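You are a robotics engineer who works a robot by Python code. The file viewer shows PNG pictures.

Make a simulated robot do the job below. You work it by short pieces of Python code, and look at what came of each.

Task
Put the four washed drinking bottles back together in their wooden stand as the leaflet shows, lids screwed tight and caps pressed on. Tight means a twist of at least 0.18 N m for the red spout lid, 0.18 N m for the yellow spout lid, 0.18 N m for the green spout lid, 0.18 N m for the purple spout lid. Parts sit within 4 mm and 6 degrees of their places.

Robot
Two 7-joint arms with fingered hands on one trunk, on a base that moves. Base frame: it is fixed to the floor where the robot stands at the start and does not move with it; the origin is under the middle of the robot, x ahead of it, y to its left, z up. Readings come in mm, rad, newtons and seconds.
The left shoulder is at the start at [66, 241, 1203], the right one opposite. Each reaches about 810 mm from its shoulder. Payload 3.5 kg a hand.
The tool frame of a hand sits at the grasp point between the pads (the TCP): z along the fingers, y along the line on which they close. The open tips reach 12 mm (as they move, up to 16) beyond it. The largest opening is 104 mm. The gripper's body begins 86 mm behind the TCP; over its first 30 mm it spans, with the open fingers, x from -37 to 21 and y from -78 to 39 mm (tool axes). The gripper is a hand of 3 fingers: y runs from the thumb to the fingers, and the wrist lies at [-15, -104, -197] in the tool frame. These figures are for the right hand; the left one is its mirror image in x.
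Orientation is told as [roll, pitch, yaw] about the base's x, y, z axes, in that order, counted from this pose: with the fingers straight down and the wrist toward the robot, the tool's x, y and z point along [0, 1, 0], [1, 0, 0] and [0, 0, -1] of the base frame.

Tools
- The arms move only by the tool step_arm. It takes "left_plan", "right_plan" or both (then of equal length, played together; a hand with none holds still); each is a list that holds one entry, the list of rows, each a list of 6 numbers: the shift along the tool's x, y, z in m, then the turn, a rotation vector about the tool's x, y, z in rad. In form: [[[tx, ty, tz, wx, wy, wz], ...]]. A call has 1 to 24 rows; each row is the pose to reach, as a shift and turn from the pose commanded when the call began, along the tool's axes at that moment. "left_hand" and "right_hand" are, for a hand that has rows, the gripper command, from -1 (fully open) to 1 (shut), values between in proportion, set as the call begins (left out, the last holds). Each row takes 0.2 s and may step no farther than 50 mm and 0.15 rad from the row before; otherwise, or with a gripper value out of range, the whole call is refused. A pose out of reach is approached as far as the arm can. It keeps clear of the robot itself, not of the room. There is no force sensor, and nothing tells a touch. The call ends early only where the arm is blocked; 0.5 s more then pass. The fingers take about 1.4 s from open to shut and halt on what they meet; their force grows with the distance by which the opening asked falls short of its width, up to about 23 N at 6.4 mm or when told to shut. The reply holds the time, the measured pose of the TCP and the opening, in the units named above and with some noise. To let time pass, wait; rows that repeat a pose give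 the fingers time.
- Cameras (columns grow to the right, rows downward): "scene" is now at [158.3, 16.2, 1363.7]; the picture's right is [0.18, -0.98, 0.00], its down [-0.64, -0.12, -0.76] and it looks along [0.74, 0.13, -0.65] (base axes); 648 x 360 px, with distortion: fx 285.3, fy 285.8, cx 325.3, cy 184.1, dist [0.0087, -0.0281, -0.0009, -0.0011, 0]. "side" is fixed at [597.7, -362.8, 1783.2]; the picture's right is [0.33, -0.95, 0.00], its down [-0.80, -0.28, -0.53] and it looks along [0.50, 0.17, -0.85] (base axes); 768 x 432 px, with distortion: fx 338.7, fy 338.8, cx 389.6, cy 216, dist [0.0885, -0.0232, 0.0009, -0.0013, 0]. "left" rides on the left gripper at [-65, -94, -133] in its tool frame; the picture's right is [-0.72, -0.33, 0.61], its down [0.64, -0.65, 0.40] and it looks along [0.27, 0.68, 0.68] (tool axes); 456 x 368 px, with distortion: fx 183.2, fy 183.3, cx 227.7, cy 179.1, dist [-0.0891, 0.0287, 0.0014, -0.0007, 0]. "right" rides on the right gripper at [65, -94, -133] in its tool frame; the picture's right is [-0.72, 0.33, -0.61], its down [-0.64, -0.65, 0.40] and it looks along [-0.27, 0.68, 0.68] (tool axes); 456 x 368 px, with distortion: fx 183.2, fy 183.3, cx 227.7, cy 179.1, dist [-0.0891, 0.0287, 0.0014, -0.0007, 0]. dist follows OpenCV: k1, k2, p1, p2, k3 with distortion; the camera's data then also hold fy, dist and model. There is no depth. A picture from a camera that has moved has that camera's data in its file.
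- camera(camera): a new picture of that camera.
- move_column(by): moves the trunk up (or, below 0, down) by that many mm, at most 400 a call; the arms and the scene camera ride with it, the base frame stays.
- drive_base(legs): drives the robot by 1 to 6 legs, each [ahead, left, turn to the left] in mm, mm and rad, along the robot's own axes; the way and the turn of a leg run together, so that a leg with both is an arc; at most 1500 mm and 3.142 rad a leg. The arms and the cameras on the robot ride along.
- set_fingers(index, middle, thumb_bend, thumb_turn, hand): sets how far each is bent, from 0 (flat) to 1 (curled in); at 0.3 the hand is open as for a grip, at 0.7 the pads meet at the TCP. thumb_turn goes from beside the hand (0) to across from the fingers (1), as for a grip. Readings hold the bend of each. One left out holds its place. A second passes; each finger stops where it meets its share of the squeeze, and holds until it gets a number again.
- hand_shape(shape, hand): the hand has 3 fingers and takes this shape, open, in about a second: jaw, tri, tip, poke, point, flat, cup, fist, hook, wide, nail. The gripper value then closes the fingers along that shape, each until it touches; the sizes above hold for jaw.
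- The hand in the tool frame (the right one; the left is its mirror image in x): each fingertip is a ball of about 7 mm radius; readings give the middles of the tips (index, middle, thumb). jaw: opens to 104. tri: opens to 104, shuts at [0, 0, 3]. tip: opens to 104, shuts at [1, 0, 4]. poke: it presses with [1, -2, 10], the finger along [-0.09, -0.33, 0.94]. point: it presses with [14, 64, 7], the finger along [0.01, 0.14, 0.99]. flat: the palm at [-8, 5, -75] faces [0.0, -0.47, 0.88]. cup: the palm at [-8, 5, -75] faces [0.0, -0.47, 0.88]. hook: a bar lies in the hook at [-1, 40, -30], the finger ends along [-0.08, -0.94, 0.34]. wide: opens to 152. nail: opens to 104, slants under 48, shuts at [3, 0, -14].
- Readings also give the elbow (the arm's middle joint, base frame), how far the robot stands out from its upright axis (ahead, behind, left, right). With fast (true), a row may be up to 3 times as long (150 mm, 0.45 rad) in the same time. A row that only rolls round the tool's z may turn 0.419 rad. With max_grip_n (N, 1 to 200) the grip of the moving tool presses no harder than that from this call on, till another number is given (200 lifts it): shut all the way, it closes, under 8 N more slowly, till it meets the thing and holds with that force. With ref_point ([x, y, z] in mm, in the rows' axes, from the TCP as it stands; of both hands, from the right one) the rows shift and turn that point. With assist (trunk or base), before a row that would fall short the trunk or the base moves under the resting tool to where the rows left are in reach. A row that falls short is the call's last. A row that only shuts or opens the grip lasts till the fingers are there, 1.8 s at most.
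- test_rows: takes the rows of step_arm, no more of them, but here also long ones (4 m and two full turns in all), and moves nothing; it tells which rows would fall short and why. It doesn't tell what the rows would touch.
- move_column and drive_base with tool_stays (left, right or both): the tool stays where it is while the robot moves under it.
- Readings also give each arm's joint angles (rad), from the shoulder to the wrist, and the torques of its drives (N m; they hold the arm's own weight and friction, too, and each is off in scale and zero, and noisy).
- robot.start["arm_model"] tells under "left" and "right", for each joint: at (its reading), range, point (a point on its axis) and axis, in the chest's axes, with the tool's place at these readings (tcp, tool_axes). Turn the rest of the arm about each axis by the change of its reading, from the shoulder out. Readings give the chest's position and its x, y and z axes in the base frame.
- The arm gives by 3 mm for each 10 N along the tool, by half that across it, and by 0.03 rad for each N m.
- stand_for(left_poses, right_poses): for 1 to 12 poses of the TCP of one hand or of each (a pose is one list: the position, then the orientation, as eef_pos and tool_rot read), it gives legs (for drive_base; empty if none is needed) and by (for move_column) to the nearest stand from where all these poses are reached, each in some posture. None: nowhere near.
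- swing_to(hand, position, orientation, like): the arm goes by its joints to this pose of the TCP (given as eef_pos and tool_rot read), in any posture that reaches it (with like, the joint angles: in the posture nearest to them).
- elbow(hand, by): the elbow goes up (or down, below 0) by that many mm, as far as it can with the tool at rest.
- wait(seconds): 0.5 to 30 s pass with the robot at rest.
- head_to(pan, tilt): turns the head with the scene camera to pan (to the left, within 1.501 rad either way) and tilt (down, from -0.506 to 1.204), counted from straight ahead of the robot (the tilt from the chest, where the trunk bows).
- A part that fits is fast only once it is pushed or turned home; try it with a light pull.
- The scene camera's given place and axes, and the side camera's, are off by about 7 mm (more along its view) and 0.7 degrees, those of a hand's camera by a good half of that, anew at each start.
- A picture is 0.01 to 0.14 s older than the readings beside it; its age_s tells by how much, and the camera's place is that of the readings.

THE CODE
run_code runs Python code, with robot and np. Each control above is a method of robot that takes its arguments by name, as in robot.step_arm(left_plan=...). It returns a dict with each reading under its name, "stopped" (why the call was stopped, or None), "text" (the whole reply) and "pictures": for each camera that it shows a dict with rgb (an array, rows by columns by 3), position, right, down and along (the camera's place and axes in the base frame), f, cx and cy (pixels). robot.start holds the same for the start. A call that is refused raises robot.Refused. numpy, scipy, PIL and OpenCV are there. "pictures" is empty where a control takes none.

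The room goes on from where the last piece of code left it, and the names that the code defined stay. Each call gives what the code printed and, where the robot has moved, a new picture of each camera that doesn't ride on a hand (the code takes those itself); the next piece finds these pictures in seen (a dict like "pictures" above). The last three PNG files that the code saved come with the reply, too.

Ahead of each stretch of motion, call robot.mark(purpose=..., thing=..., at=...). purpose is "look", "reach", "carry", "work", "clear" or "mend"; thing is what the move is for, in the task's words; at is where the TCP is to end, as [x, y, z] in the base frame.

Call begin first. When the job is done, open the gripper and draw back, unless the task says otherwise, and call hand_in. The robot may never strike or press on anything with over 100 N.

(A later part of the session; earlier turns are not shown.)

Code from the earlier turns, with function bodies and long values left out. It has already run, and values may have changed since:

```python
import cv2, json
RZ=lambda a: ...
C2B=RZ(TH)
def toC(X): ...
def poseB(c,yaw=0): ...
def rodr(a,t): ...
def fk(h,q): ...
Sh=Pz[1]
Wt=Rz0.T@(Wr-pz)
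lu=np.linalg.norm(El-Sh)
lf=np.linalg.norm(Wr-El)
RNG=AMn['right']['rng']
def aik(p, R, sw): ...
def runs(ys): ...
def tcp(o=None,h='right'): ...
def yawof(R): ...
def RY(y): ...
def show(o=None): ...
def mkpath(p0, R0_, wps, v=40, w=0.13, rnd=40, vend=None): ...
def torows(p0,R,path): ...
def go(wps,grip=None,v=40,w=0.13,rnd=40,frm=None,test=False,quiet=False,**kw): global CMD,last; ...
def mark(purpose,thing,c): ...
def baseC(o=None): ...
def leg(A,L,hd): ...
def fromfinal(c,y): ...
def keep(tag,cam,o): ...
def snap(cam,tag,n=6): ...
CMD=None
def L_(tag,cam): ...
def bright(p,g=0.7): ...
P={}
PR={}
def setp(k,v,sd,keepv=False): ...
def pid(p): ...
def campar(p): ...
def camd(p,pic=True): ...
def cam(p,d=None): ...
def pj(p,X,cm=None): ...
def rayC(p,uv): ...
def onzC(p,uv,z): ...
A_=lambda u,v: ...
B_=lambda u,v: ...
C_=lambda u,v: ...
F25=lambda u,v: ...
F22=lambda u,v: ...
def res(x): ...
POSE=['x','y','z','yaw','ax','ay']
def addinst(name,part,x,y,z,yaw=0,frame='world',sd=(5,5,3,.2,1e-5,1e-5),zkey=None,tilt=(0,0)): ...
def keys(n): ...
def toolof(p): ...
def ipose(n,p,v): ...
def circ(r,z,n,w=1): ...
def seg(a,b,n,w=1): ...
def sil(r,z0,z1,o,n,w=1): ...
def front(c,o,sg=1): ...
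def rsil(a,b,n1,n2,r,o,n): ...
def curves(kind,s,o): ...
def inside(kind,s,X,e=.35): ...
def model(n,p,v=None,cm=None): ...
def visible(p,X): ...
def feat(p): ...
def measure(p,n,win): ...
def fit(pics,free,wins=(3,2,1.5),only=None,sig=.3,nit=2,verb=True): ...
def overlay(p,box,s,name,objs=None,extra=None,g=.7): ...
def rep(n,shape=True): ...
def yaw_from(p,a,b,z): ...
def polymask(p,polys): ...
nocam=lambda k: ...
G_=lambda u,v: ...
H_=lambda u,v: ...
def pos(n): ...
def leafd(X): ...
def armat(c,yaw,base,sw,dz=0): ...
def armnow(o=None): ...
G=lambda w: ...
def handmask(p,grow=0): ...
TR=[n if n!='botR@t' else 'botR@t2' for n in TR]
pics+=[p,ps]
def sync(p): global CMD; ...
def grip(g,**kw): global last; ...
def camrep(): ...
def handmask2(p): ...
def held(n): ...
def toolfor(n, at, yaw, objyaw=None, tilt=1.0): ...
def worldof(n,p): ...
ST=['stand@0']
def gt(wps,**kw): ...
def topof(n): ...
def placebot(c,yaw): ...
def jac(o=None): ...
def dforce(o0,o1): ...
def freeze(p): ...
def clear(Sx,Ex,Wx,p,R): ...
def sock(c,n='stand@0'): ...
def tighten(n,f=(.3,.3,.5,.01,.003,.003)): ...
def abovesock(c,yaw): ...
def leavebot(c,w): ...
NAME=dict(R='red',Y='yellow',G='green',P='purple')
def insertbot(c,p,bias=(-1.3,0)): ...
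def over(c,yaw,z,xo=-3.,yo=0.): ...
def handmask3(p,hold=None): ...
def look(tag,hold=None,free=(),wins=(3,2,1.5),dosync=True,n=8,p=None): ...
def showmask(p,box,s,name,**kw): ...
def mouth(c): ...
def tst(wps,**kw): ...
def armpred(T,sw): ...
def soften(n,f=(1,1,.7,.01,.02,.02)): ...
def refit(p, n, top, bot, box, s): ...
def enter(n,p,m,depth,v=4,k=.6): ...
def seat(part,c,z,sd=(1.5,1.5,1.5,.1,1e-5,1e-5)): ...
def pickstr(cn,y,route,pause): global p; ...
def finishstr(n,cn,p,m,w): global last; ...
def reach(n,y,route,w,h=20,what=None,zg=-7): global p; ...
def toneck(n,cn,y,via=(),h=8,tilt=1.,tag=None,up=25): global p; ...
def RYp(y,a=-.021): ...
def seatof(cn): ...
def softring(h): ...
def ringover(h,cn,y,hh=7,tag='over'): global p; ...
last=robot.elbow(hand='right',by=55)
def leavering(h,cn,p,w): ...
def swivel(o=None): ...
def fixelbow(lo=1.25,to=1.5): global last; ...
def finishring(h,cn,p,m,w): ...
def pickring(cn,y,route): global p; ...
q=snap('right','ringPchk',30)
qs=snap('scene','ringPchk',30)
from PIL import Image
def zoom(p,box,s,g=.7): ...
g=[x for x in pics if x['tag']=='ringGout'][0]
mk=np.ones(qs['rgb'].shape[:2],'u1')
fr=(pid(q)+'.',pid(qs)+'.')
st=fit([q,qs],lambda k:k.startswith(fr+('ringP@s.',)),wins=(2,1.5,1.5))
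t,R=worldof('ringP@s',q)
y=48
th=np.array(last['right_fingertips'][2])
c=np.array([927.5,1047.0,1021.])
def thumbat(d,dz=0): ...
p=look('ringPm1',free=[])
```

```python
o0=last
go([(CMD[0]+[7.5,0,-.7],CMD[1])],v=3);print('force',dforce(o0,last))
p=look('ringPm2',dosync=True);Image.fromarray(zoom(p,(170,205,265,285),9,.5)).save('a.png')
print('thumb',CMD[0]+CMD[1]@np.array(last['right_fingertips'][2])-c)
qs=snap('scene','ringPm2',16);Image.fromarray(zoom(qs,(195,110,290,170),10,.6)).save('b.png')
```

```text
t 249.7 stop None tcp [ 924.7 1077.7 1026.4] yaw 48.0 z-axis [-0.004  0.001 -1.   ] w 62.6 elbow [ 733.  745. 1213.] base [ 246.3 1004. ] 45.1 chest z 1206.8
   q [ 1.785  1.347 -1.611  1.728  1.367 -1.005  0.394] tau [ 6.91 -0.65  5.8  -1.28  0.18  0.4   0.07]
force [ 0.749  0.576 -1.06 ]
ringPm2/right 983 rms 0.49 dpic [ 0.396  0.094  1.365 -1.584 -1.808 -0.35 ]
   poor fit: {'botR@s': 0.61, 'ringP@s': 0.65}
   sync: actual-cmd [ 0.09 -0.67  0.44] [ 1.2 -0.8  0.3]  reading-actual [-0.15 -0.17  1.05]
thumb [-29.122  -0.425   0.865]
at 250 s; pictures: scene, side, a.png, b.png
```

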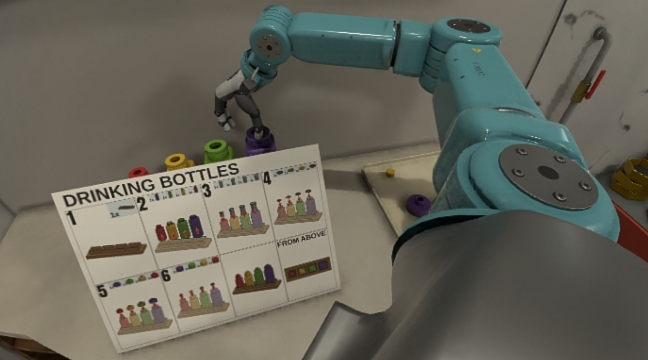

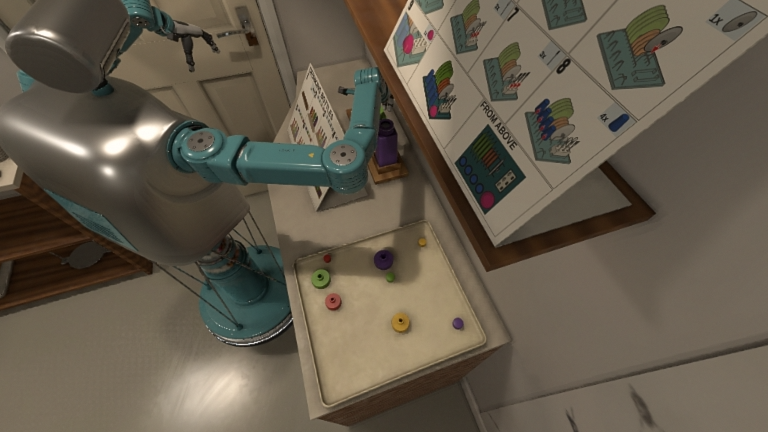

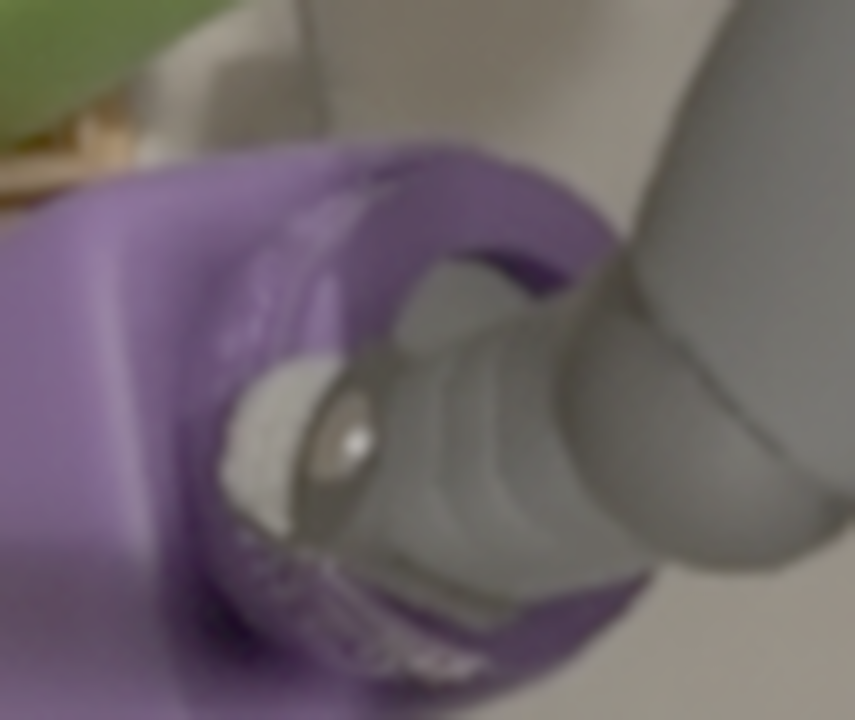

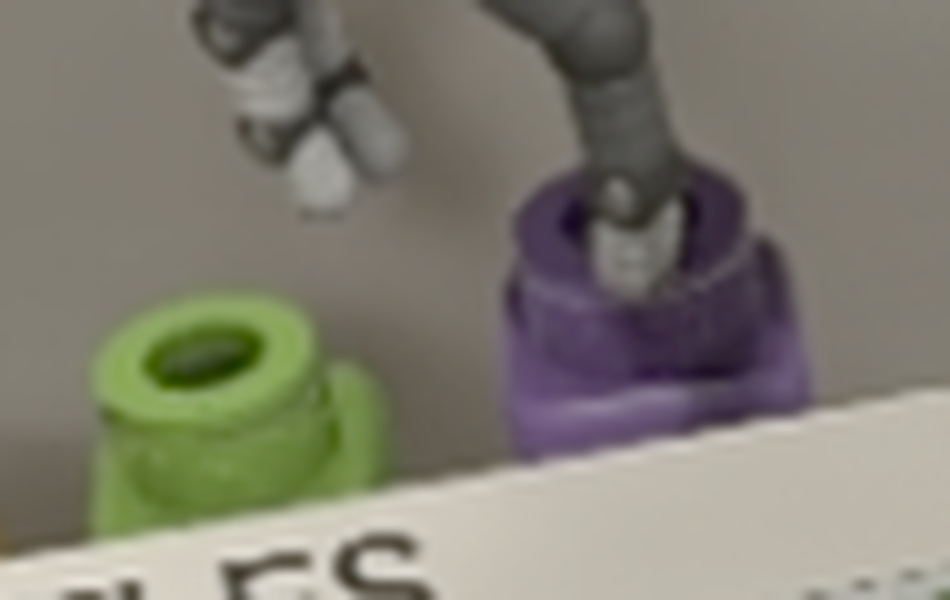

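```python
print(RNG.round(2),Wt,lu,lf)
Rk=C2B.T@np.array(last['chest axes']).T;pk=toC(last['chest position']);b0=np.array([246.3,1004,0.])
def scan(cn,dA,dL,dh=0,dz=0,sw=1.45,ys=range(-80,161,10),z=None,xy=None):
    Rk2=RZ(np.radians(dh))@Rk;pk2=b0+RZ(np.radians(dh))@(pk-b0)+[dA,dL,dz];out=[]
    m=mouth(cn) if xy is None else np.r_[xy,0]
    for y in ys:
        T=(over(m,y,z or m[2]+2),RY(y));s=aik(Rk2.T@(T[0]-pk2),Rk2.T@T[1],sw)
        W=T[0]+T[1]@Wt;S_=Rk2@Sh+pk2;D=np.linalg.norm(W-S_)
        if not s or D>572:continue
        b=max(s,key=lambda a:a[1]+ (0 if a[0][0]>0 else -1));cl=clear(S_,Rk2@b[2]+pk2,W,*T)
        out.append((y,D,b[0],b[1],cl))
    return out
for dA,dL in((0,0),(10,50),(10,80),(10,110)):
    print('base',dA,dL)
    for cn in 'RYGP':
        o=[a for a in scan(cn,dA,dL) if a[3]>.1]
        print('  ',cn,o[0][0],o[-1][0],'q2 %.2f..%.2f'%(min(a[2][1] for a in o),max(a[2][1] for a in o)),{k:int(min(a[4][k] for a in o)) for k in o[0][4]})
```

```text
[[-1.15  2.97]
 [-0.4   2.57]
 [-2.57  2.57]
 [ 0.03  2.51]
 [-2.86  2.86]
 [-2.01  2.01]
 [-3.    3.  ]] [ -15.086 -104.485 -197.31 ] 302.96494164535574 279.882460266755
base 0 0
   R 0 70 q2 0.25..0.52 {'up': 59, 'fore': 52, 'hand': 61, 'cam': 25, 'wall': 90, 'shelf': 177}
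   Y -40 100 q2 0.31..0.85 {'up': 60, 'fore': 64, 'hand': 70, 'cam': 35, 'wall': 37, 'shelf': 161}
   G -40 120 q2 0.70..1.14 {'up': 71, 'fore': 76, 'hand': 79, 'cam': 49, 'wall': 5, 'shelf': 147}
   P -30 140 q2 0.93..1.42 {'up': 112, 'fore': 95, 'hand': 88, 'cam': 66, 'wall': -18, 'shelf': 129}
base 10 50
   R -30 100 q2 0.23..0.73 {'up': 49, 'fore': 51, 'hand': 61, 'cam': 25, 'wall': 36, 'shelf': 173}
   Y -40 120 q2 0.56..1.03 {'up': 57, 'fore': 63, 'hand': 70, 'cam': 35, 'wall': 4, 'shelf': 159}
   G -30 140 q2 0.82..1.30 {'up': 71, 'fore': 75, 'hand': 79, 'cam': 49, 'wall': -19, 'shelf': 146}
   P -30 150 q2 1.03..1.55 {'up': 104, 'fore': 95, 'hand': 88, 'cam': 66, 'wall': -27, 'shelf': 129}
base 10 80
   R -40 100 q2 0.29..0.84 {'up': 47, 'fore': 51, 'hand': 61, 'cam': 25, 'wall': 36, 'shelf': 173}
   Y -40 120 q2 0.67..1.12 {'up': 56, 'fore': 62, 'hand': 70, 'cam': 35, 'wall': 4, 'shelf': 160}
   G -30 140 q2 0.92..1.38 {'up': 72, 'fore': 75, 'hand': 79, 'cam': 49, 'wall': -19, 'shelf': 147}
   P -40 150 q2 1.10..1.66 {'up': 101, 'fore': 95, 'hand': 88, 'cam': 66, 'wall': -27, 'shelf': 129}
base 10 110
   R -50 110 q2 0.35..0.93 {'up': 46, 'fore': 51, 'hand': 61, 'cam': 25, 'wall': 19, 'shelf': 172}
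   Y -40 130 q2 0.77..1.20 {'up': 56, 'fore': 62, 'hand': 70, 'cam': 35, 'wall': -8, 'shelf': 159}
   G -30 150 q2 0.92..1.46 {'up': 73, 'fore': 76, 'hand': 79, 'cam': 49, 'wall': -28, 'shelf': 146}
   P -40 140 q2 1.24..1.74 {'up': 106, 'fore': 95, 'hand': 88, 'cam': 66, 'wall': -18, 'shelf': 129}
at 250 s; pictures: none, as the robot has not moved
```

```python
n='lidR@t';y=20;c=pos(n);p0=CMD[0].copy()
route=[(p0+[-6,-3,32],48),((912,1000,1058),48),((890,890,1040),45),((700,680,935),28)]
print(tst(route+[(over(c,y,topof(n)+65),y),(over(c,y,topof(n)+10),y)]))
reach(n,y,route,2*P['lidR.ro']+14,h=10,what='red spout lid',zg=-18)
qs=snap('scene','ringPchk2',24);Image.fromarray(zoom(qs,(120,115,290,180),7,.6)).save('a.png')
```

```text
(18, 'every row is in reach')
t 255.6 stop None tcp [611.6 609.2 850.3] yaw 20.1 z-axis [ 0.005 -0.008 -1.   ] w 58.9 elbow [374. 774. 934.] base [ 246.3 1004. ] 45.1 chest z 1203.7
   q [-0.309 -0.044  1.932  2.014  1.121 -1.805 -1.037] tau [-3.99  4.79  2.1   3.39  0.6   0.05  0.2 ]
   swivel 0.35 D 359 clear {'up': 279, 'fore': 285, 'hand': 314, 'cam': 336, 'wall': 480, 'shelf': 403}
lidRpre/right 398 rms 0.34 dpic [ 0.954 -0.565 -0.548  0.738  0.324  2.445]
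lidR@t x=610.3(0.2) y=605.4(0.2) z=804.4(1.0)
   sync: actual-cmd [1.31 2.94 1.17] [-6.3 -5.2 -1.6]  reading-actual [ 0.88 -1.8   1.25]
moved [-0.122  0.106  0.   ]
at 256 s; pictures: scene, side, b.png, a.png
```

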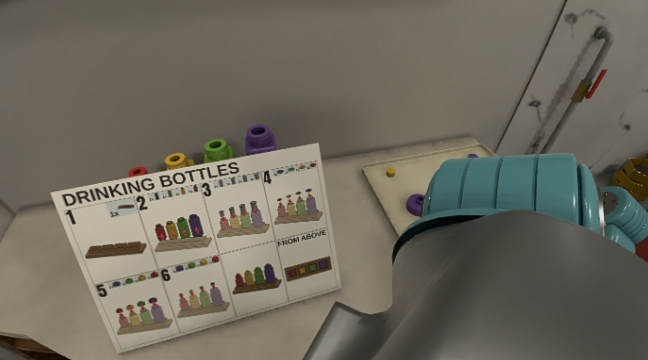

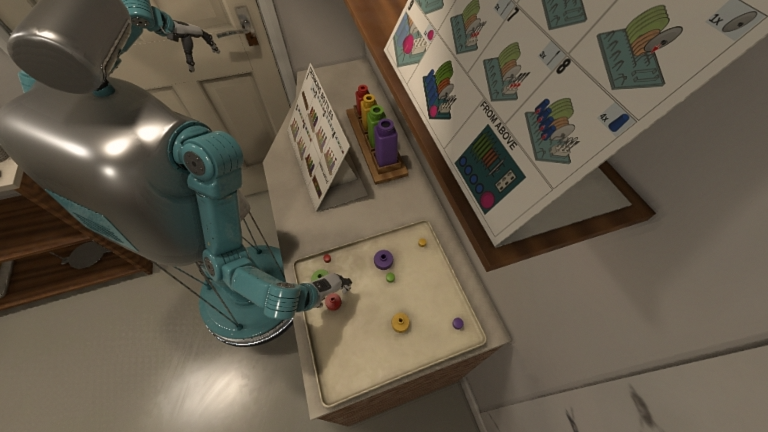

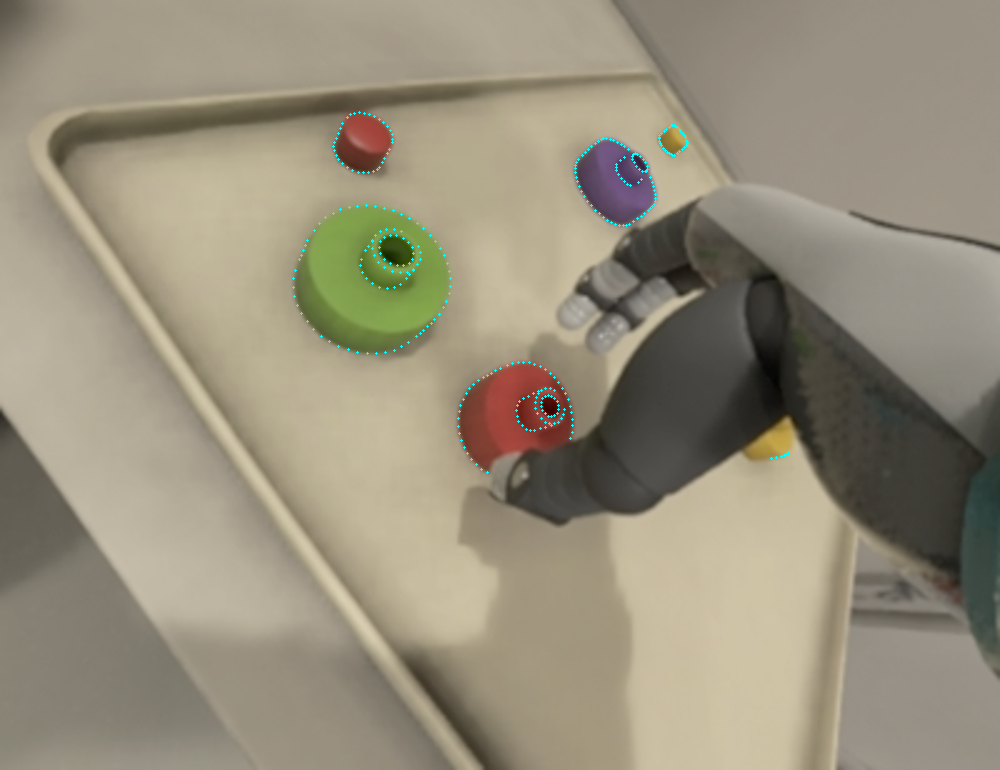

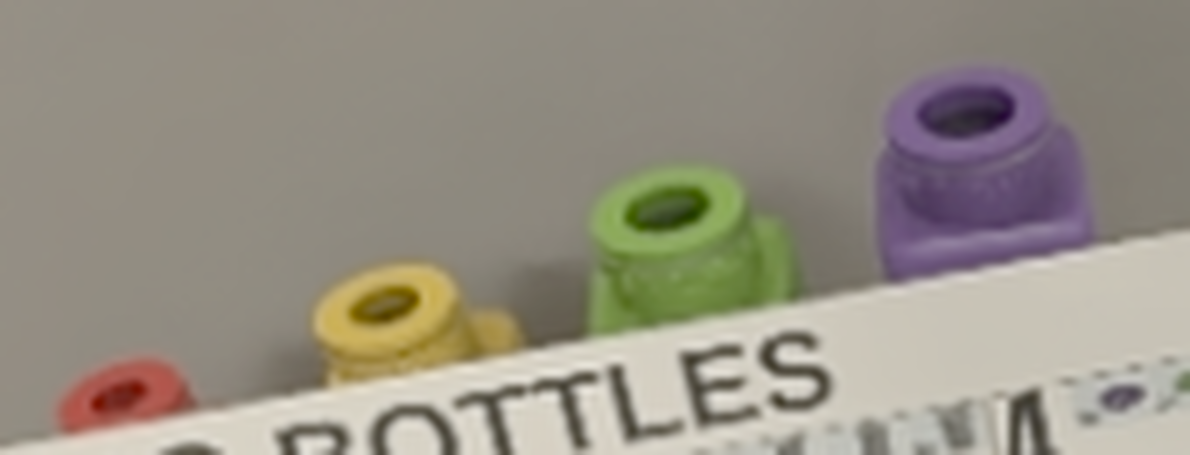

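```python
def picklid(cn,y,F=14,z=820.5):
    global p
    n='lid%s@t'%cn;c=pos(n);o0=last
    go([(over(c,y,z,-2.8,-1.5),RYp(y,-.012))],v=12,rnd=1);print('lag',tcp()[0]-CMD[0])
    grip(1.0,max_grip_n=F);zt=tcp()[0][2]-1;mark('carry',NAME[cn]+' spout lid',mouth(cn)+[0,0,12])
    go([(CMD[0]+[0,0,45],CMD[1])],v=16);print(last['right_fingertips'])
    h='lid%s@h'%cn;addinst(h,'lid'+cn,-3,-1.5,zt-804.2,frame='hand',sd=(2,2,1.2,.1,.04,.04),tilt=(0.012,0));TR.remove(n)
    p=look(h[:-2]+'lift',h,wins=(4,3,2,1.5));showmask(p,(170,155,280,265),8,'a.png');return h
h=picklid('R',20)
for L in (900,950,1000,1050,1100):
    print(L,[(sw,armpred((np.array([925,L,1060.]),RY(50)),sw)[1]) for sw in(.35,.7,1.0)])
```

```text
t 256.7 stop None tcp [610.2 606.1 822. ] yaw 20.2 z-axis [ 0.009  0.01  -1.   ] w 58.9 elbow [393. 785. 922.] base [ 246.3 1004. ] 45.1 chest z 1206.0
   q [-0.22  -0.028  1.976  1.922  1.038 -1.82  -1.161] tau [-3.45  4.36  1.76  4.02  0.69  0.09  0.18]
lag [-0.573 -2.378  1.5  ]
   grip t 258.0 w 38.3 [[6.7, 24.6, 4.3], [-11.6, 24.6, 3.6], [-0.2, -29.9, 2.5]] None
t 259.5 stop None tcp [609.8 605.2 866.3] yaw 20.1 z-axis [ 0.005  0.008 -1.   ] w 35.9 elbow [368. 760. 941.] base [ 246.3 1004. ] 45.1 chest z 1206.2
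   q [-0.361 -0.023  1.937  2.009  1.185 -1.813 -0.99 ] tau [-3.96  5.07  2.4   2.85  0.73  0.08  0.12]
[[6.7, 24.6, 4.3], [-11.6, 24.6, 3.6], [-0.2, -27.4, 3.3]]
lidRlift/right 388 rms 0.39 dpic [ 1.02  -0.59   0.163 -0.275  0.684  2.803]
   poor fit: {'stand@0': 0.63}
lidR@h x=-2.1(0.2) y=-1.5(0.5) z=16.6(0.9) ax=0.0201(15.9) ay=0.0057(12.1)
   held pts,rms (61, np.float64(0.3407548633734623))
   sync: actual-cmd [-1.65 -2.37  0.85] [ 5.8  3.5 -0.1]  reading-actual [ 0.7  -0.98 -0.05]
900 [(0.35, {'up': 154, 'fore': 140, 'hand': 137, 'cam': 132, 'wall': 127, 'shelf': 80}), (0.7, {'up': 210, 'fore': 178, 'hand': 137, 'cam': 132, 'wall': 127, 'shelf': 80}), (1.0, {'up': 244, 'fore': 199, 'hand': 137, 'cam': 132, 'wall': 127, 'shelf': 80})]
950 [(0.35, {'up': 123, 'fore': 105, 'hand': 126, 'cam': 115, 'wall': 127, 'shelf': 80}), (0.7, {'up': 184, 'fore': 146, 'hand': 126, 'cam': 115, 'wall': 127, 'shelf': 80}), (1.0, {'up': 222, 'fore': 170, 'hand': 126, 'cam': 115, 'wall': 127, 'shelf': 80})]
1000 [(0.35, {'up': 90, 'fore': 71, 'hand': 127, 'cam': 113, 'wall': 127, 'shelf': 80}), (0.7, {'up': 152, 'fore': 115, 'hand': 127, 'cam': 113, 'wall': 127, 'shelf': 80}), (1.0, {'up': 194, 'fore': 144, 'hand': 127, 'cam': 113, 'wall': 127, 'shelf': 80})]
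1050 [(0.35, {'up': 55, 'fore': 38, 'hand': 128, 'cam': 113, 'wall': 127, 'shelf': 80}), (0.7, {'up': 115, 'fore': 85, 'hand': 128, 'cam': 113, 'wall': 127, 'shelf': 80}), (1.0, {'up': 161, 'fore': 120, 'hand': 128, 'cam': 113, 'wall': 127, 'shelf': 80})]
1100 [(0.35, {'up': 23, 'fore': 10, 'hand': 130, 'cam': 114, 'wall': 127, 'shelf': 80}), (0.7, {'up': 76, 'fore': 57, 'hand': 130, 'cam': 114, 'wall': 127, 'shelf': 80}), (1.0, {'up': 124, 'fore': 98, 'hand': 130, 'cam': 114, 'wall': 127, 'shelf': 80})]
at 260 s; pictures: scene, side, a.png
```

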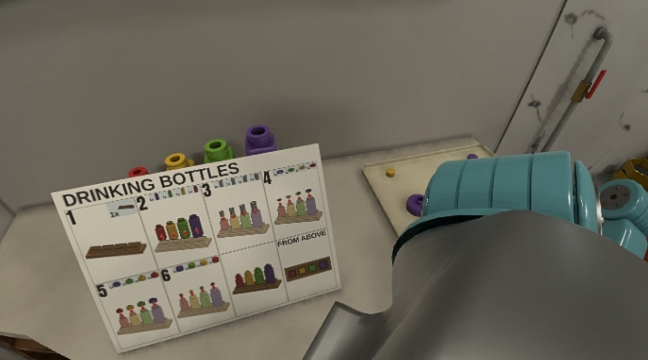

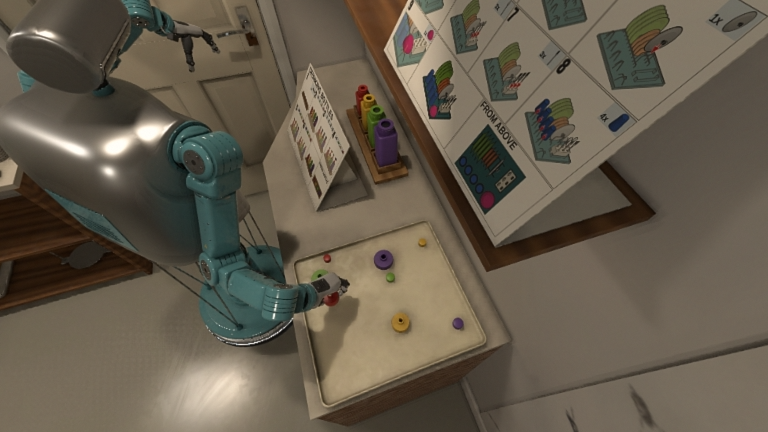

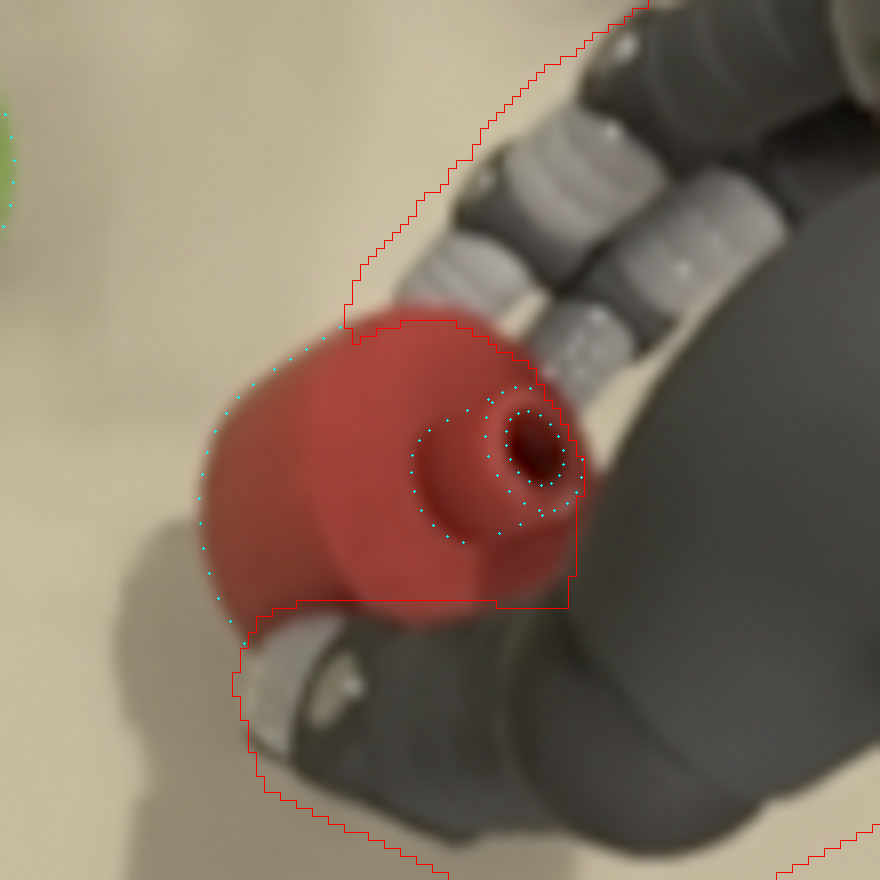

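```python
W=[((700,690,925),28),((890,880,1035),46),((922,1005,1056),50)]
print(tst(W));gt(W,v=44,rnd=45)
fixelbow(1.25,1.35);show()
```

```text
(15, 'every row is in reach')
t 263.0 stop None tcp [ 923.7 1004.2 1056.1] yaw 49.9 z-axis [ 0.002 -0.007 -1.   ] w 35.8 elbow [ 699.  695. 1228.] base [ 246.3 1004. ] 45.1 chest z 1206.4
   q [-0.115  1.651  0.335  1.782  1.552 -1.014  0.182] tau [ 5.79 10.76  5.64 -1.08  0.06  0.3   0.07]
   swivel 1.48 D 410 clear {'up': 243, 'fore': 165, 'hand': 124, 'cam': 109, 'wall': 131, 'shelf': 84}
t 263.0 stop None tcp [ 923.7 1004.2 1056.1] yaw 49.9 z-axis [ 0.002 -0.007 -1.   ] w 35.8 elbow [ 699.  695. 1228.] base [ 246.3 1004. ] 45.1 chest z 1206.4
   q [-0.115  1.651  0.335  1.782  1.552 -1.014  0.182] tau [ 5.79 10.76  5.64 -1.08  0.06  0.3   0.07]
at 263 s; pictures: scene, side
```

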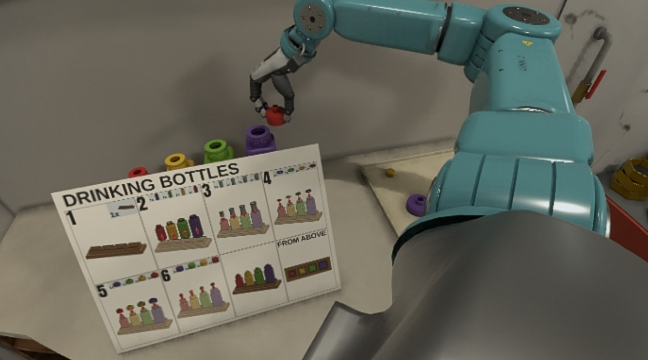

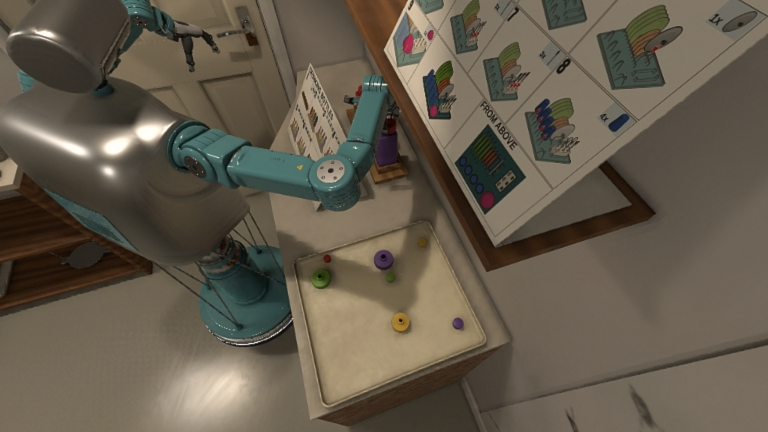

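```python
m=mouth('R')
for y in (50,70):
    T=toolfor(h,m+[0,0,14],y);print(y,tst([((927,1100,1052),50),((930,1250,1030),y),(T[0]+[0,0,20],T[1]),T]))
for L in (1005,1050,1100):
  for sw in (.8,1.0,1.2,1.4):
    T=(np.array([925,L,1055.]),RY(50));s=aik(Rk.T@(T[0]-pk),Rk.T@T[1],sw);print(L,sw,s[0][0].round(2))
```

```text
50 (10, 'right hand would fall short: row 9, 10 (row 9: joint 1, 2 at its end (1 is at the shoulder); short by 31.0 mm and 0.0 rad; another posture of the arm reaches the last pos')
70 (10, 'right hand would fall short: row 8, 9, 10 (row 8: joint 1, 2 at its end (1 is at the shoulder); short by 5.0 mm and 0.0 rad; another posture of the arm reaches the last p')
1005 0.8 [ 0.55  1.13  0.12  1.77  1.17 -1.54  0.06]
1005 1.0 [ 0.52  1.28  0.02  1.77  1.29 -1.39  0.11]
1005 1.2 [ 0.57  1.42 -0.17  1.77  1.4  -1.23  0.15]
1005 1.4 [ 2.09  1.54 -1.82  1.77  1.51 -1.07  0.17]
1050 0.8 [ 0.76  1.06 -0.1   1.74  1.1  -1.54  0.13]
1050 1.0 [ 0.83  1.21 -0.3   1.74  1.22 -1.4   0.19]
1050 1.2 [ 1.06  1.34 -0.66  1.74  1.33 -1.25  0.24]
1050 1.4 [ 1.74  1.42 -1.46  1.74  1.44 -1.09  0.27]
1100 0.8 [ 0.94  0.97 -0.3   1.67  1.02 -1.54  0.18]
1100 1.0 [ 1.06  1.1  -0.53  1.67  1.15 -1.41  0.26]
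1100 1.2 [ 1.29  1.21 -0.89  1.67  1.26 -1.26  0.31]
1100 1.4 [ 1.69  1.27 -1.41  1.67  1.37 -1.12  0.36]
at 263 s; pictures: scene, side
```

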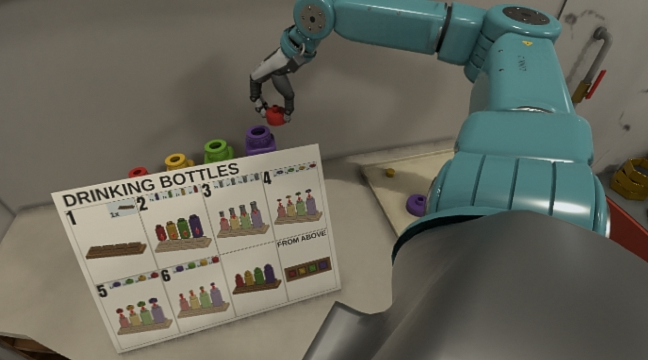

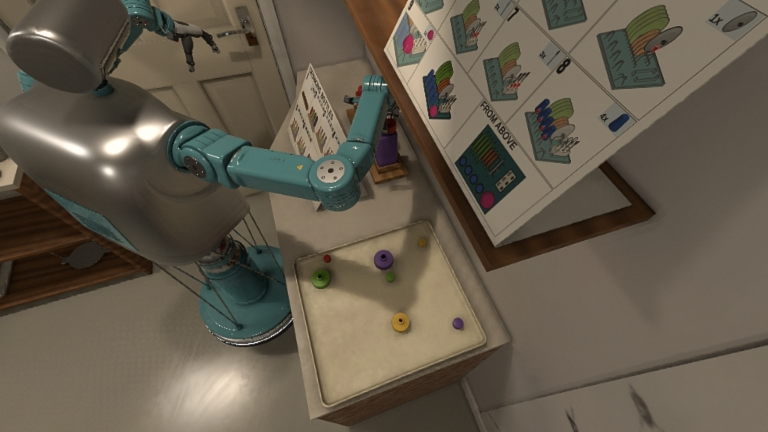

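```python
def chest():
    return C2B.T@np.array(last['chest axes']).T,toC(last['chest position'])
def simswing(T,sw,n=11,q0=None,k=0):
    Rk,pk=chest();q1=aik(Rk.T@(T[0]-pk),Rk.T@T[1],sw)[k][0];q0=np.array(last['right_joint angles']) if q0 is None else q0
    for s in np.linspace(0,1,n):
        p_,R,Pj,A=fk('right',q0+(q1-q0)*s);Q=Pj@Rk.T+pk;pp=Rk@p_+pk;RR=Rk@R
        print('%.1f'%s,pp.round(0),'tilt %.1f'%np.degrees(np.arccos(-RR[2,2])),{k:int(v) for k,v in clear(Q[1],Q[3],Q[5],pp,RR).items()})
    return q1
T1=(np.array([925,1110,1062.]),RY(52));q1=simswing(T1,1.42);print(q1)
```

```text
0.0 [ 921. 1005. 1055.] tilt 0.5 {'up': 243, 'fore': 165, 'hand': 121, 'cam': 108, 'wall': 131, 'shelf': 84}
0.1 [ 925.  997. 1048.] tilt 1.5 {'up': 241, 'fore': 162, 'hand': 122, 'cam': 104, 'wall': 126, 'shelf': 92}
0.2 [ 927.  995. 1040.] tilt 3.5 {'up': 238, 'fore': 156, 'hand': 121, 'cam': 100, 'wall': 122, 'shelf': 101}
0.3 [ 927. 1001. 1032.] tilt 5.5 {'up': 231, 'fore': 148, 'hand': 119, 'cam': 95, 'wall': 119, 'shelf': 110}
0.4 [ 926. 1013. 1026.] tilt 7.0 {'up': 223, 'fore': 140, 'hand': 117, 'cam': 91, 'wall': 116, 'shelf': 117}
0.5 [ 924. 1029. 1022.] tilt 8.0 {'up': 213, 'fore': 132, 'hand': 116, 'cam': 89, 'wall': 115, 'shelf': 121}
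0.6 [ 921. 1048. 1023.] tilt 8.3 {'up': 202, 'fore': 125, 'hand': 115, 'cam': 89, 'wall': 114, 'shelf': 121}
0.7 [ 920. 1067. 1026.] tilt 7.6 {'up': 191, 'fore': 123, 'hand': 116, 'cam': 92, 'wall': 115, 'shelf': 117}
0.8 [ 919. 1085. 1034.] tilt 6.0 {'up': 183, 'fore': 124, 'hand': 118, 'cam': 97, 'wall': 117, 'shelf': 108}
0.9 [ 921. 1100. 1046.] tilt 3.5 {'up': 178, 'fore': 131, 'hand': 123, 'cam': 105, 'wall': 120, 'shelf': 95}
1.0 [ 925. 1110. 1062.] tilt 0.1 {'up': 180, 'fore': 143, 'hand': 132, 'cam': 116, 'wall': 124, 'shelf': 78}
[ 1.779  1.245 -1.493  1.641  1.419 -1.104  0.313]
at 263 s; pictures: none, as the robot has not moved
```

```python
def botclear(X,tops={'R':954,'Y':974,'G':994,'P':1015}):
    d=1e9
    for cn,zt in tops.items():
        m=mouth(cn);r=np.linalg.norm(X[:,:2]-m[:2],axis=1);a=P['bot%s.a'%cn]*1.35
        d=min(d,np.hypot(np.maximum(r-P['bot%s.ro'%cn]-4,0),np.maximum(X[:,2]-zt,0)).min(),np.hypot(np.maximum(r-a,0),np.maximum(X[:,2]-m[2]+19,0)).min())
    return d
t_,R_=held(h);pts=np.r_[circ(23,0,16)[0]@R_.T+t_,np.array(last['right_fingertips'])+[0,0,10]]
def swingq(T,sw,n=21):
    Rk,pk=chest();q1=aik(Rk.T@(T[0]-pk),Rk.T@T[1],sw)[0][0];q0=np.array(last['right_joint angles']);o=[];zs=[]
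    for s in np.linspace(0,1,n):
        p_,R,Pj,A=fk('right',q0+(q1-q0)*s);Q=Pj@Rk.T+pk;pp=Rk@p_+pk;RR=Rk@R
        c=clear(Q[1],Q[3],Q[5],pp,RR);c['bot']=botclear(pts@RR.T+pp);o.append(c);zs.append(pp[2])
    return q1,{k:int(min(a[k] for a in o)) for k in o[0]},int(min(zs))
for tp in ([925,1110,1062],[925,1110,1085],[880,1110,1075],[925,1060,1075],[925,1150,1085],[925,1050,1062]):
    for sw in (1.0,1.2,1.4):
        q1,c,z=swingq((np.array(tp,float),RY(52)),sw);print(tp,sw,q1[:3].round(2),c,z)
```

```text
[925, 1110, 1062] 1.0 [ 1.12  1.09 -0.59] {'up': 117, 'fore': 96, 'hand': 121, 'cam': 95, 'wall': 112, 'shelf': 78, 'bot': 0} 1029
[925, 1110, 1062] 1.2 [ 1.36  1.19 -0.94] {'up': 149, 'fore': 117, 'hand': 121, 'cam': 94, 'wall': 113, 'shelf': 78, 'bot': 0} 1028
[925, 1110, 1062] 1.4 [ 1.74  1.24 -1.44] {'up': 176, 'fore': 123, 'hand': 116, 'cam': 90, 'wall': 114, 'shelf': 78, 'bot': 0} 1022
[925, 1110, 1085] 1.0 [ 1.23  1.09 -0.64] {'up': 121, 'fore': 109, 'hand': 121, 'cam': 104, 'wall': 110, 'shelf': 55, 'bot': 7} 1039
[925, 1110, 1085] 1.2 [ 1.47  1.19 -1.01] {'up': 154, 'fore': 128, 'hand': 121, 'cam': 103, 'wall': 111, 'shelf': 55, 'bot': 4} 1037
[925, 1110, 1085] 1.4 [ 1.85  1.23 -1.51] {'up': 180, 'fore': 130, 'hand': 120, 'cam': 97, 'wall': 112, 'shelf': 55, 'bot': 0} 1030
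[880, 1110, 1075] 1.0 [ 1.06  1.11 -0.51] {'up': 126, 'fore': 101, 'hand': 100, 'cam': 96, 'wall': 131, 'shelf': 65, 'bot': 4} 1038
[880, 1110, 1075] 1.2 [ 1.32  1.23 -0.87] {'up': 160, 'fore': 124, 'hand': 100, 'cam': 98, 'wall': 131, 'shelf': 65, 'bot': 5} 1039
[880, 1110, 1075] 1.4 [ 1.79  1.3  -1.45] {'up': 190, 'fore': 129, 'hand': 95, 'cam': 95, 'wall': 131, 'shelf': 65, 'bot': 1} 1036
[925, 1060, 1075] 1.0 [ 0.99  1.21 -0.42] {'up': 156, 'fore': 126, 'hand': 121, 'cam': 108, 'wall': 119, 'shelf': 65, 'bot': 18} 1050
[925, 1060, 1075] 1.2 [ 1.27  1.33 -0.83] {'up': 185, 'fore': 146, 'hand': 121, 'cam': 108, 'wall': 119, 'shelf': 65, 'bot': 17} 1048
[925, 1060, 1075] 1.4 [ 1.91  1.38 -1.6 ] {'up': 208, 'fore': 147, 'hand': 120, 'cam': 102, 'wall': 119, 'shelf': 65, 'bot': 8} 1041
[925, 1150, 1085] 1.0 [ 1.32  0.99 -0.74] {'up': 95, 'fore': 92, 'hand': 121, 'cam': 98, 'wall': 102, 'shelf': 55, 'bot': 0} 1026
[925, 1150, 1085] 1.2 [ 1.53  1.07 -1.06] {'up': 129, 'fore': 109, 'hand': 121, 'cam': 97, 'wall': 104, 'shelf': 55, 'bot': 0} 1024
[925, 1150, 1085] 1.4 [ 1.81  1.11 -1.46] {'up': 154, 'fore': 114, 'hand': 120, 'cam': 92, 'wall': 105, 'shelf': 55, 'bot': 0} 1018
[925, 1050, 1062] 1.0 [ 0.87  1.22 -0.32] {'up': 162, 'fore': 122, 'hand': 121, 'cam': 104, 'wall': 121, 'shelf': 78, 'bot': 15} 1046
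[925, 1050, 1062] 1.2 [ 1.12  1.35 -0.7 ] {'up': 189, 'fore': 141, 'hand': 121, 'cam': 105, 'wall': 121, 'shelf': 78, 'bot': 14} 1046
[925, 1050, 1062] 1.4 [ 1.83  1.42 -1.54] {'up': 212, 'fore': 147, 'hand': 119, 'cam': 99, 'wall': 121, 'shelf': 78, 'bot': 6} 1039
at 263 s; pictures: none, as the robot has not moved
```

```python
for tp in ([915,1050,1088],[890,1050,1088],[870,1060,1088],[850,1080,1088],[900,1040,1088]):
    for sw in (1.3,1.4):
        q1,c,z=swingq((np.array(tp,float),RY(52)),sw);print(tp,sw,q1[:3].round(2),c,z)
print(last['right_eef_pos'],last['right_tool_rot'],poseB(tcp()[0],np.radians(yawof(tcp()[1]))) if True else 0, yawof(tcp()[1]))
```

```text
[915, 1050, 1088] 1.3 [ 1.64  1.41 -1.24] {'up': 209, 'fore': 159, 'hand': 121, 'cam': 108, 'wall': 126, 'shelf': 52, 'bot': 22} 1054
[915, 1050, 1088] 1.4 [ 2.11  1.41 -1.77] {'up': 218, 'fore': 154, 'hand': 118, 'cam': 107, 'wall': 126, 'shelf': 52, 'bot': 16} 1048
[890, 1050, 1088] 1.3 [ 1.57  1.45 -1.16] {'up': 216, 'fore': 160, 'hand': 113, 'cam': 108, 'wall': 131, 'shelf': 52, 'bot': 22} 1055
[890, 1050, 1088] 1.4 [ 2.21  1.45 -1.86] {'up': 225, 'fore': 155, 'hand': 108, 'cam': 108, 'wall': 131, 'shelf': 52, 'bot': 20} 1052
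[870, 1060, 1088] 1.3 [ 1.52  1.44 -1.1 ] {'up': 214, 'fore': 156, 'hand': 103, 'cam': 108, 'wall': 131, 'shelf': 52, 'bot': 22} 1055
[870, 1060, 1088] 1.4 [ 2.16  1.45 -1.79] {'up': 224, 'fore': 153, 'hand': 98, 'cam': 107, 'wall': 131, 'shelf': 52, 'bot': 20} 1053
[850, 1080, 1088] 1.3 [ 1.52  1.39 -1.09] {'up': 204, 'fore': 149, 'hand': 91, 'cam': 108, 'wall': 131, 'shelf': 54, 'bot': 21} 1054
[850, 1080, 1088] 1.4 [ 1.99  1.41 -1.62] {'up': 216, 'fore': 147, 'hand': 88, 'cam': 106, 'wall': 131, 'shelf': 54, 'bot': 18} 1051
[900, 1040, 1088] 1.3 [ 1.59  1.46 -1.18] {'up': 219, 'fore': 164, 'hand': 119, 'cam': 108, 'wall': 131, 'shelf': 52, 'bot': 22} 1055
[900, 1040, 1088] 1.4 [ 2.3   1.46 -1.95] {'up': 227, 'fore': 158, 'hand': 112, 'cam': 108, 'wall': 131, 'shelf': 52, 'bot': 20} 1052
[1360.4, -104.9, 1056.1] [-0.006, 0.004, -0.033] [np.float64(1360.3999999999999), np.float64(-104.89999999999999), np.float64(1056.0999999999995), 0, 0, np.float64(-0.03300000000000003)] 49.90923927606828
at 263 s; pictures: none, as the robot has not moved
```

```python
T1=(np.array([890,1050,1088.]),RY(52));q1,c_,z_=swingq(T1,1.32);print(q1,c_,z_)
pb=poseB(T1[0],np.radians(52))
last=robot.swing_to(hand='right',position=[float(v) for v in pb[:3]],orientation=[float(v) for v in pb[3:]],like=[float(v) for v in q1]);CMD=None;show();armnow()
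print(last['right_fingertips']); print(leg(252,1066,45.1))
```

```text
[ 1.687  1.451 -1.287  1.859  1.458 -1.214  0.309] {'up': 218, 'fore': 159, 'hand': 112, 'cam': 108, 'wall': 131, 'shelf': 52, 'bot': 22} 1055
t 266.4 stop None tcp [ 891.  1049.8 1088.6] yaw 51.9 z-axis [ 0.  0. -1.] w 35.8 elbow [ 715.  719. 1206.] base [ 246.3 1004. ] 45.1 chest z 1207.8
   q [ 1.534  1.442 -1.127  1.859  1.438 -1.23   0.312] tau [ 5.89  1.42  5.52 -1.22  0.03  0.32  0.17]
   swivel 1.30 D 393 clear {'up': 215, 'fore': 166, 'hand': 120, 'cam': 137, 'wall': 158, 'shelf': 53}
[[5.9, 24.4, 4.2], [-11.6, 24.6, 3.6], [-0.2, -27.4, 3.3]]
[47.95052531744098, 39.75498088956482, 6.294011637997254e-05]
at 266 s; pictures: scene, side
```

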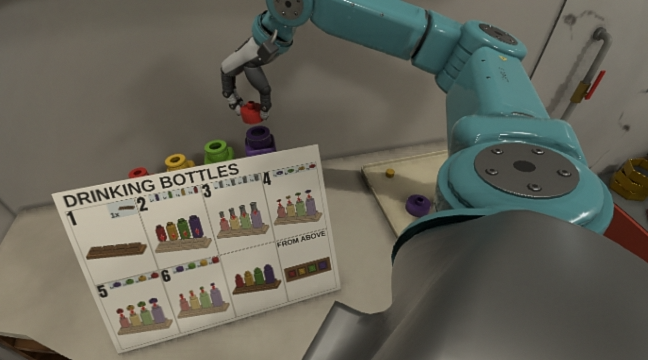

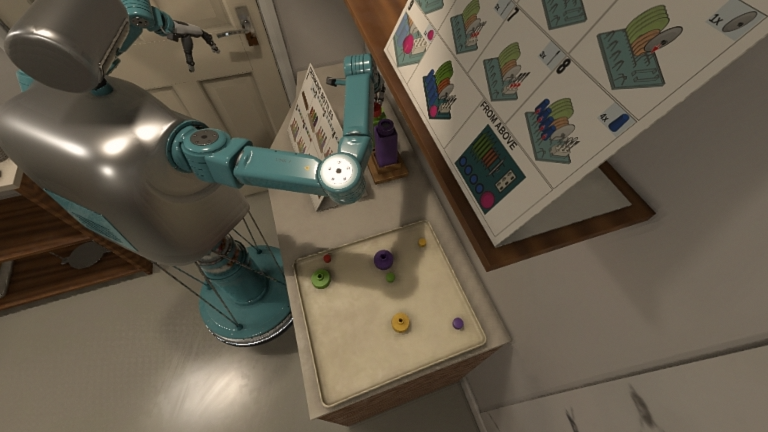

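```python
last=robot.drive_base(legs=[leg(248,1066,45.1)]);CMD=None;show();armnow()
m=mouth('R')
def axispose(h,at,y): return toolfor(h,at,y)
for y in (85,95):
    T=toolfor(h,m+[0,0,14],y);W=[((920,1200,1045),70),(T[0]+[0,-20,35],T[1]),T];print(y,tst(W),armpred(T,1.3))
    for ye in (-20,-30,-40):
        print('   ',ye,tst(W+[toolfor(h,m+[0,0,-8],yy) for yy in np.arange(y,ye-1,-5.)]))
for y in range(-30,100,15):print(y,armpred(toolfor(h,m+[0,0,-12],y),1.3),armpred(toolfor(h,m+[0,0,-12],y),1.0)[1])
```

```text
t 267.7 stop None tcp [ 891.5 1113.9 1088.1] yaw 52.0 z-axis [ 0.  0. -1.] w 35.8 elbow [ 720.  782. 1206.] base [ 244.3 1067.8] 45.33 chest z 1207.0
   q [ 1.534  1.442 -1.126  1.859  1.44  -1.23   0.311] tau [ 6.38  1.25  5.39 -0.69  0.01  0.26  0.16]
   swivel 1.30 D 393 clear {'up': 173, 'fore': 146, 'hand': 121, 'cam': 136, 'wall': 158, 'shelf': 53}
85 (8, 'every row is in reach') (546, {'up': 57, 'fore': 62, 'hand': 130, 'cam': 76, 'wall': 61, 'shelf': 163})
    -20 (22, 'every row is in reach')
    -30 (24, 'every row is in reach')
    -40 (25, 'every row is in reach')
95 (9, 'every row is in reach') (564, {'up': 64, 'fore': 68, 'hand': 134, 'cam': 91, 'wall': 42, 'shelf': 163})
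    -20 (25, 'every row is in reach')
    -30 (26, 'every row is in reach')
    -40 (27, 'every row is in reach')
-30 (561, {'up': 62, 'fore': 47, 'hand': 65, 'cam': 108, 'wall': 166, 'shelf': 188}) {'up': 51, 'fore': 36, 'hand': 65, 'cam': 108, 'wall': 166, 'shelf': 189}
-15 (536, {'up': 45, 'fore': 42, 'hand': 60, 'cam': 77, 'wall': 173, 'shelf': 189}) {'up': 27, 'fore': 23, 'hand': 60, 'cam': 77, 'wall': 173, 'shelf': 189}
0 (516, {'up': 36, 'fore': 38, 'hand': 59, 'cam': 49, 'wall': 173, 'shelf': 189}) {'up': 13, 'fore': 13, 'hand': 59, 'cam': 49, 'wall': 173, 'shelf': 189}
15 (502, {'up': 31, 'fore': 36, 'hand': 64, 'cam': 31, 'wall': 166, 'shelf': 189}) {'up': 5, 'fore': 7, 'hand': 64, 'cam': 31, 'wall': 166, 'shelf': 189}
30 (497, {'up': 30, 'fore': 35, 'hand': 73, 'cam': 26, 'wall': 152, 'shelf': 189}) {'up': 1, 'fore': 4, 'hand': 73, 'cam': 26, 'wall': 152, 'shelf': 189}
45 (501, {'up': 31, 'fore': 36, 'hand': 87, 'cam': 27, 'wall': 132, 'shelf': 189}) {'up': 1, 'fore': 4, 'hand': 87, 'cam': 27, 'wall': 132, 'shelf': 189}
60 (513, {'up': 35, 'fore': 39, 'hand': 104, 'cam': 35, 'wall': 107, 'shelf': 189}) {'up': 4, 'fore': 7, 'hand': 104, 'cam': 35, 'wall': 107, 'shelf': 189}
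75 (532, {'up': 40, 'fore': 44, 'hand': 121, 'cam': 51, 'wall': 80, 'shelf': 189}) {'up': 12, 'fore': 16, 'hand': 121, 'cam': 51, 'wall': 80, 'shelf': 189}
90 (557, {'up': 48, 'fore': 51, 'hand': 132, 'cam': 73, 'wall': 52, 'shelf': 184}) {'up': 27, 'fore': 30, 'hand': 132, 'cam': 73, 'wall': 52, 'shelf': 189}
at 268 s; pictures: scene, side
```

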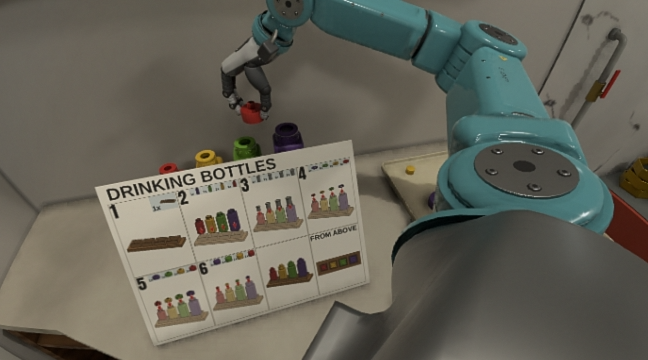

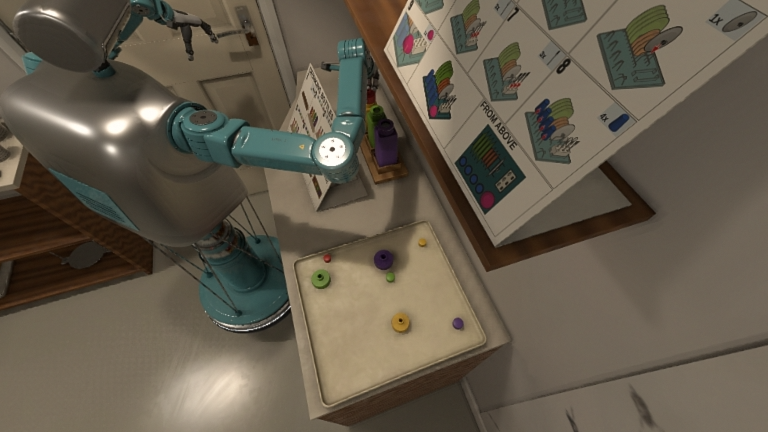

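```python
y=88;T=toolfor(h,m+[0,0,11],y)
gt([((920,1200,1050),68),(T[0]+[0,-25,45],78)],v=40,rnd=30)
fixelbow(1.45,1.6)
gt([(T[0]+[0,0,14],T[1]),T],v=20,rnd=12)
tighten(h,(1,1,.8,.01,.025,.025))
p=look('lidRover',h,wins=(4,3,2,1.5));t,R=worldof(h,p);print('offset',t-m,R[:,2]);overlay(p,(120,120,290,290),6,'a.png',g=.7)
```

```text
t 269.5 stop None tcp [ 928.7 1295.9 1020.8] yaw 78.0 z-axis [ 0.     0.001 -1.   ] w 35.8 elbow [ 763.  966. 1172.] base [ 244.2 1068.1] 45.33 chest z 1207.0
   q [ 1.499  0.794 -1.138  1.114  1.513 -1.15  -0.33 ] tau [10.89  1.91  4.62  0.99  0.31  0.38  0.2 ]
   swivel 1.21 D 523 clear {'up': 62, 'fore': 68, 'hand': 133, 'cam': 95, 'wall': 76, 'shelf': 119}
   swivel 1.61 D 522 clear {'up': 113, 'fore': 119, 'hand': 133, 'cam': 95, 'wall': 76, 'shelf': 116}
t 272.2 stop None tcp [ 929.9 1320.6  977.9] yaw 87.9 z-axis [-0.004  0.022 -1.   ] w 35.6 elbow [ 759.  996. 1192.] base [ 244.3 1068.2] 45.33 chest z 1207.4
   q [ 1.641  0.696 -1.581  0.869  1.991 -0.965 -0.716] tau [11.38  0.01  4.29 -0.76  0.55  0.27  0.12]
   swivel 1.56 D 550 clear {'up': 82, 'fore': 85, 'hand': 132, 'cam': 80, 'wall': 56, 'shelf': 152}
lidRover/right 587 rms 0.58 dpic [ 0.235  0.433  1.369 -1.087 -0.005  1.544]
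   poor fit: {'botR@s': 0.69, 'ringY@s': 0.79}
lidR@h x=-2.2(0.2) y=-1.4(0.4) z=16.3(0.6) yaw=0.0000(10.0) ax=0.0206(13.3) ay=0.0086(11.0)
   held pts,rms (62, np.float64(0.3495222375123917))
   sync: actual-cmd [ 2.12 -1.4   0.29] [ 0.6 -1.2 -2.7]  reading-actual [-0.88  0.04  0.96]
offset [ 2.271 -1.4   11.561] [-0.004 -0.     1.   ]
at 272 s; pictures: scene, side, a.png
```

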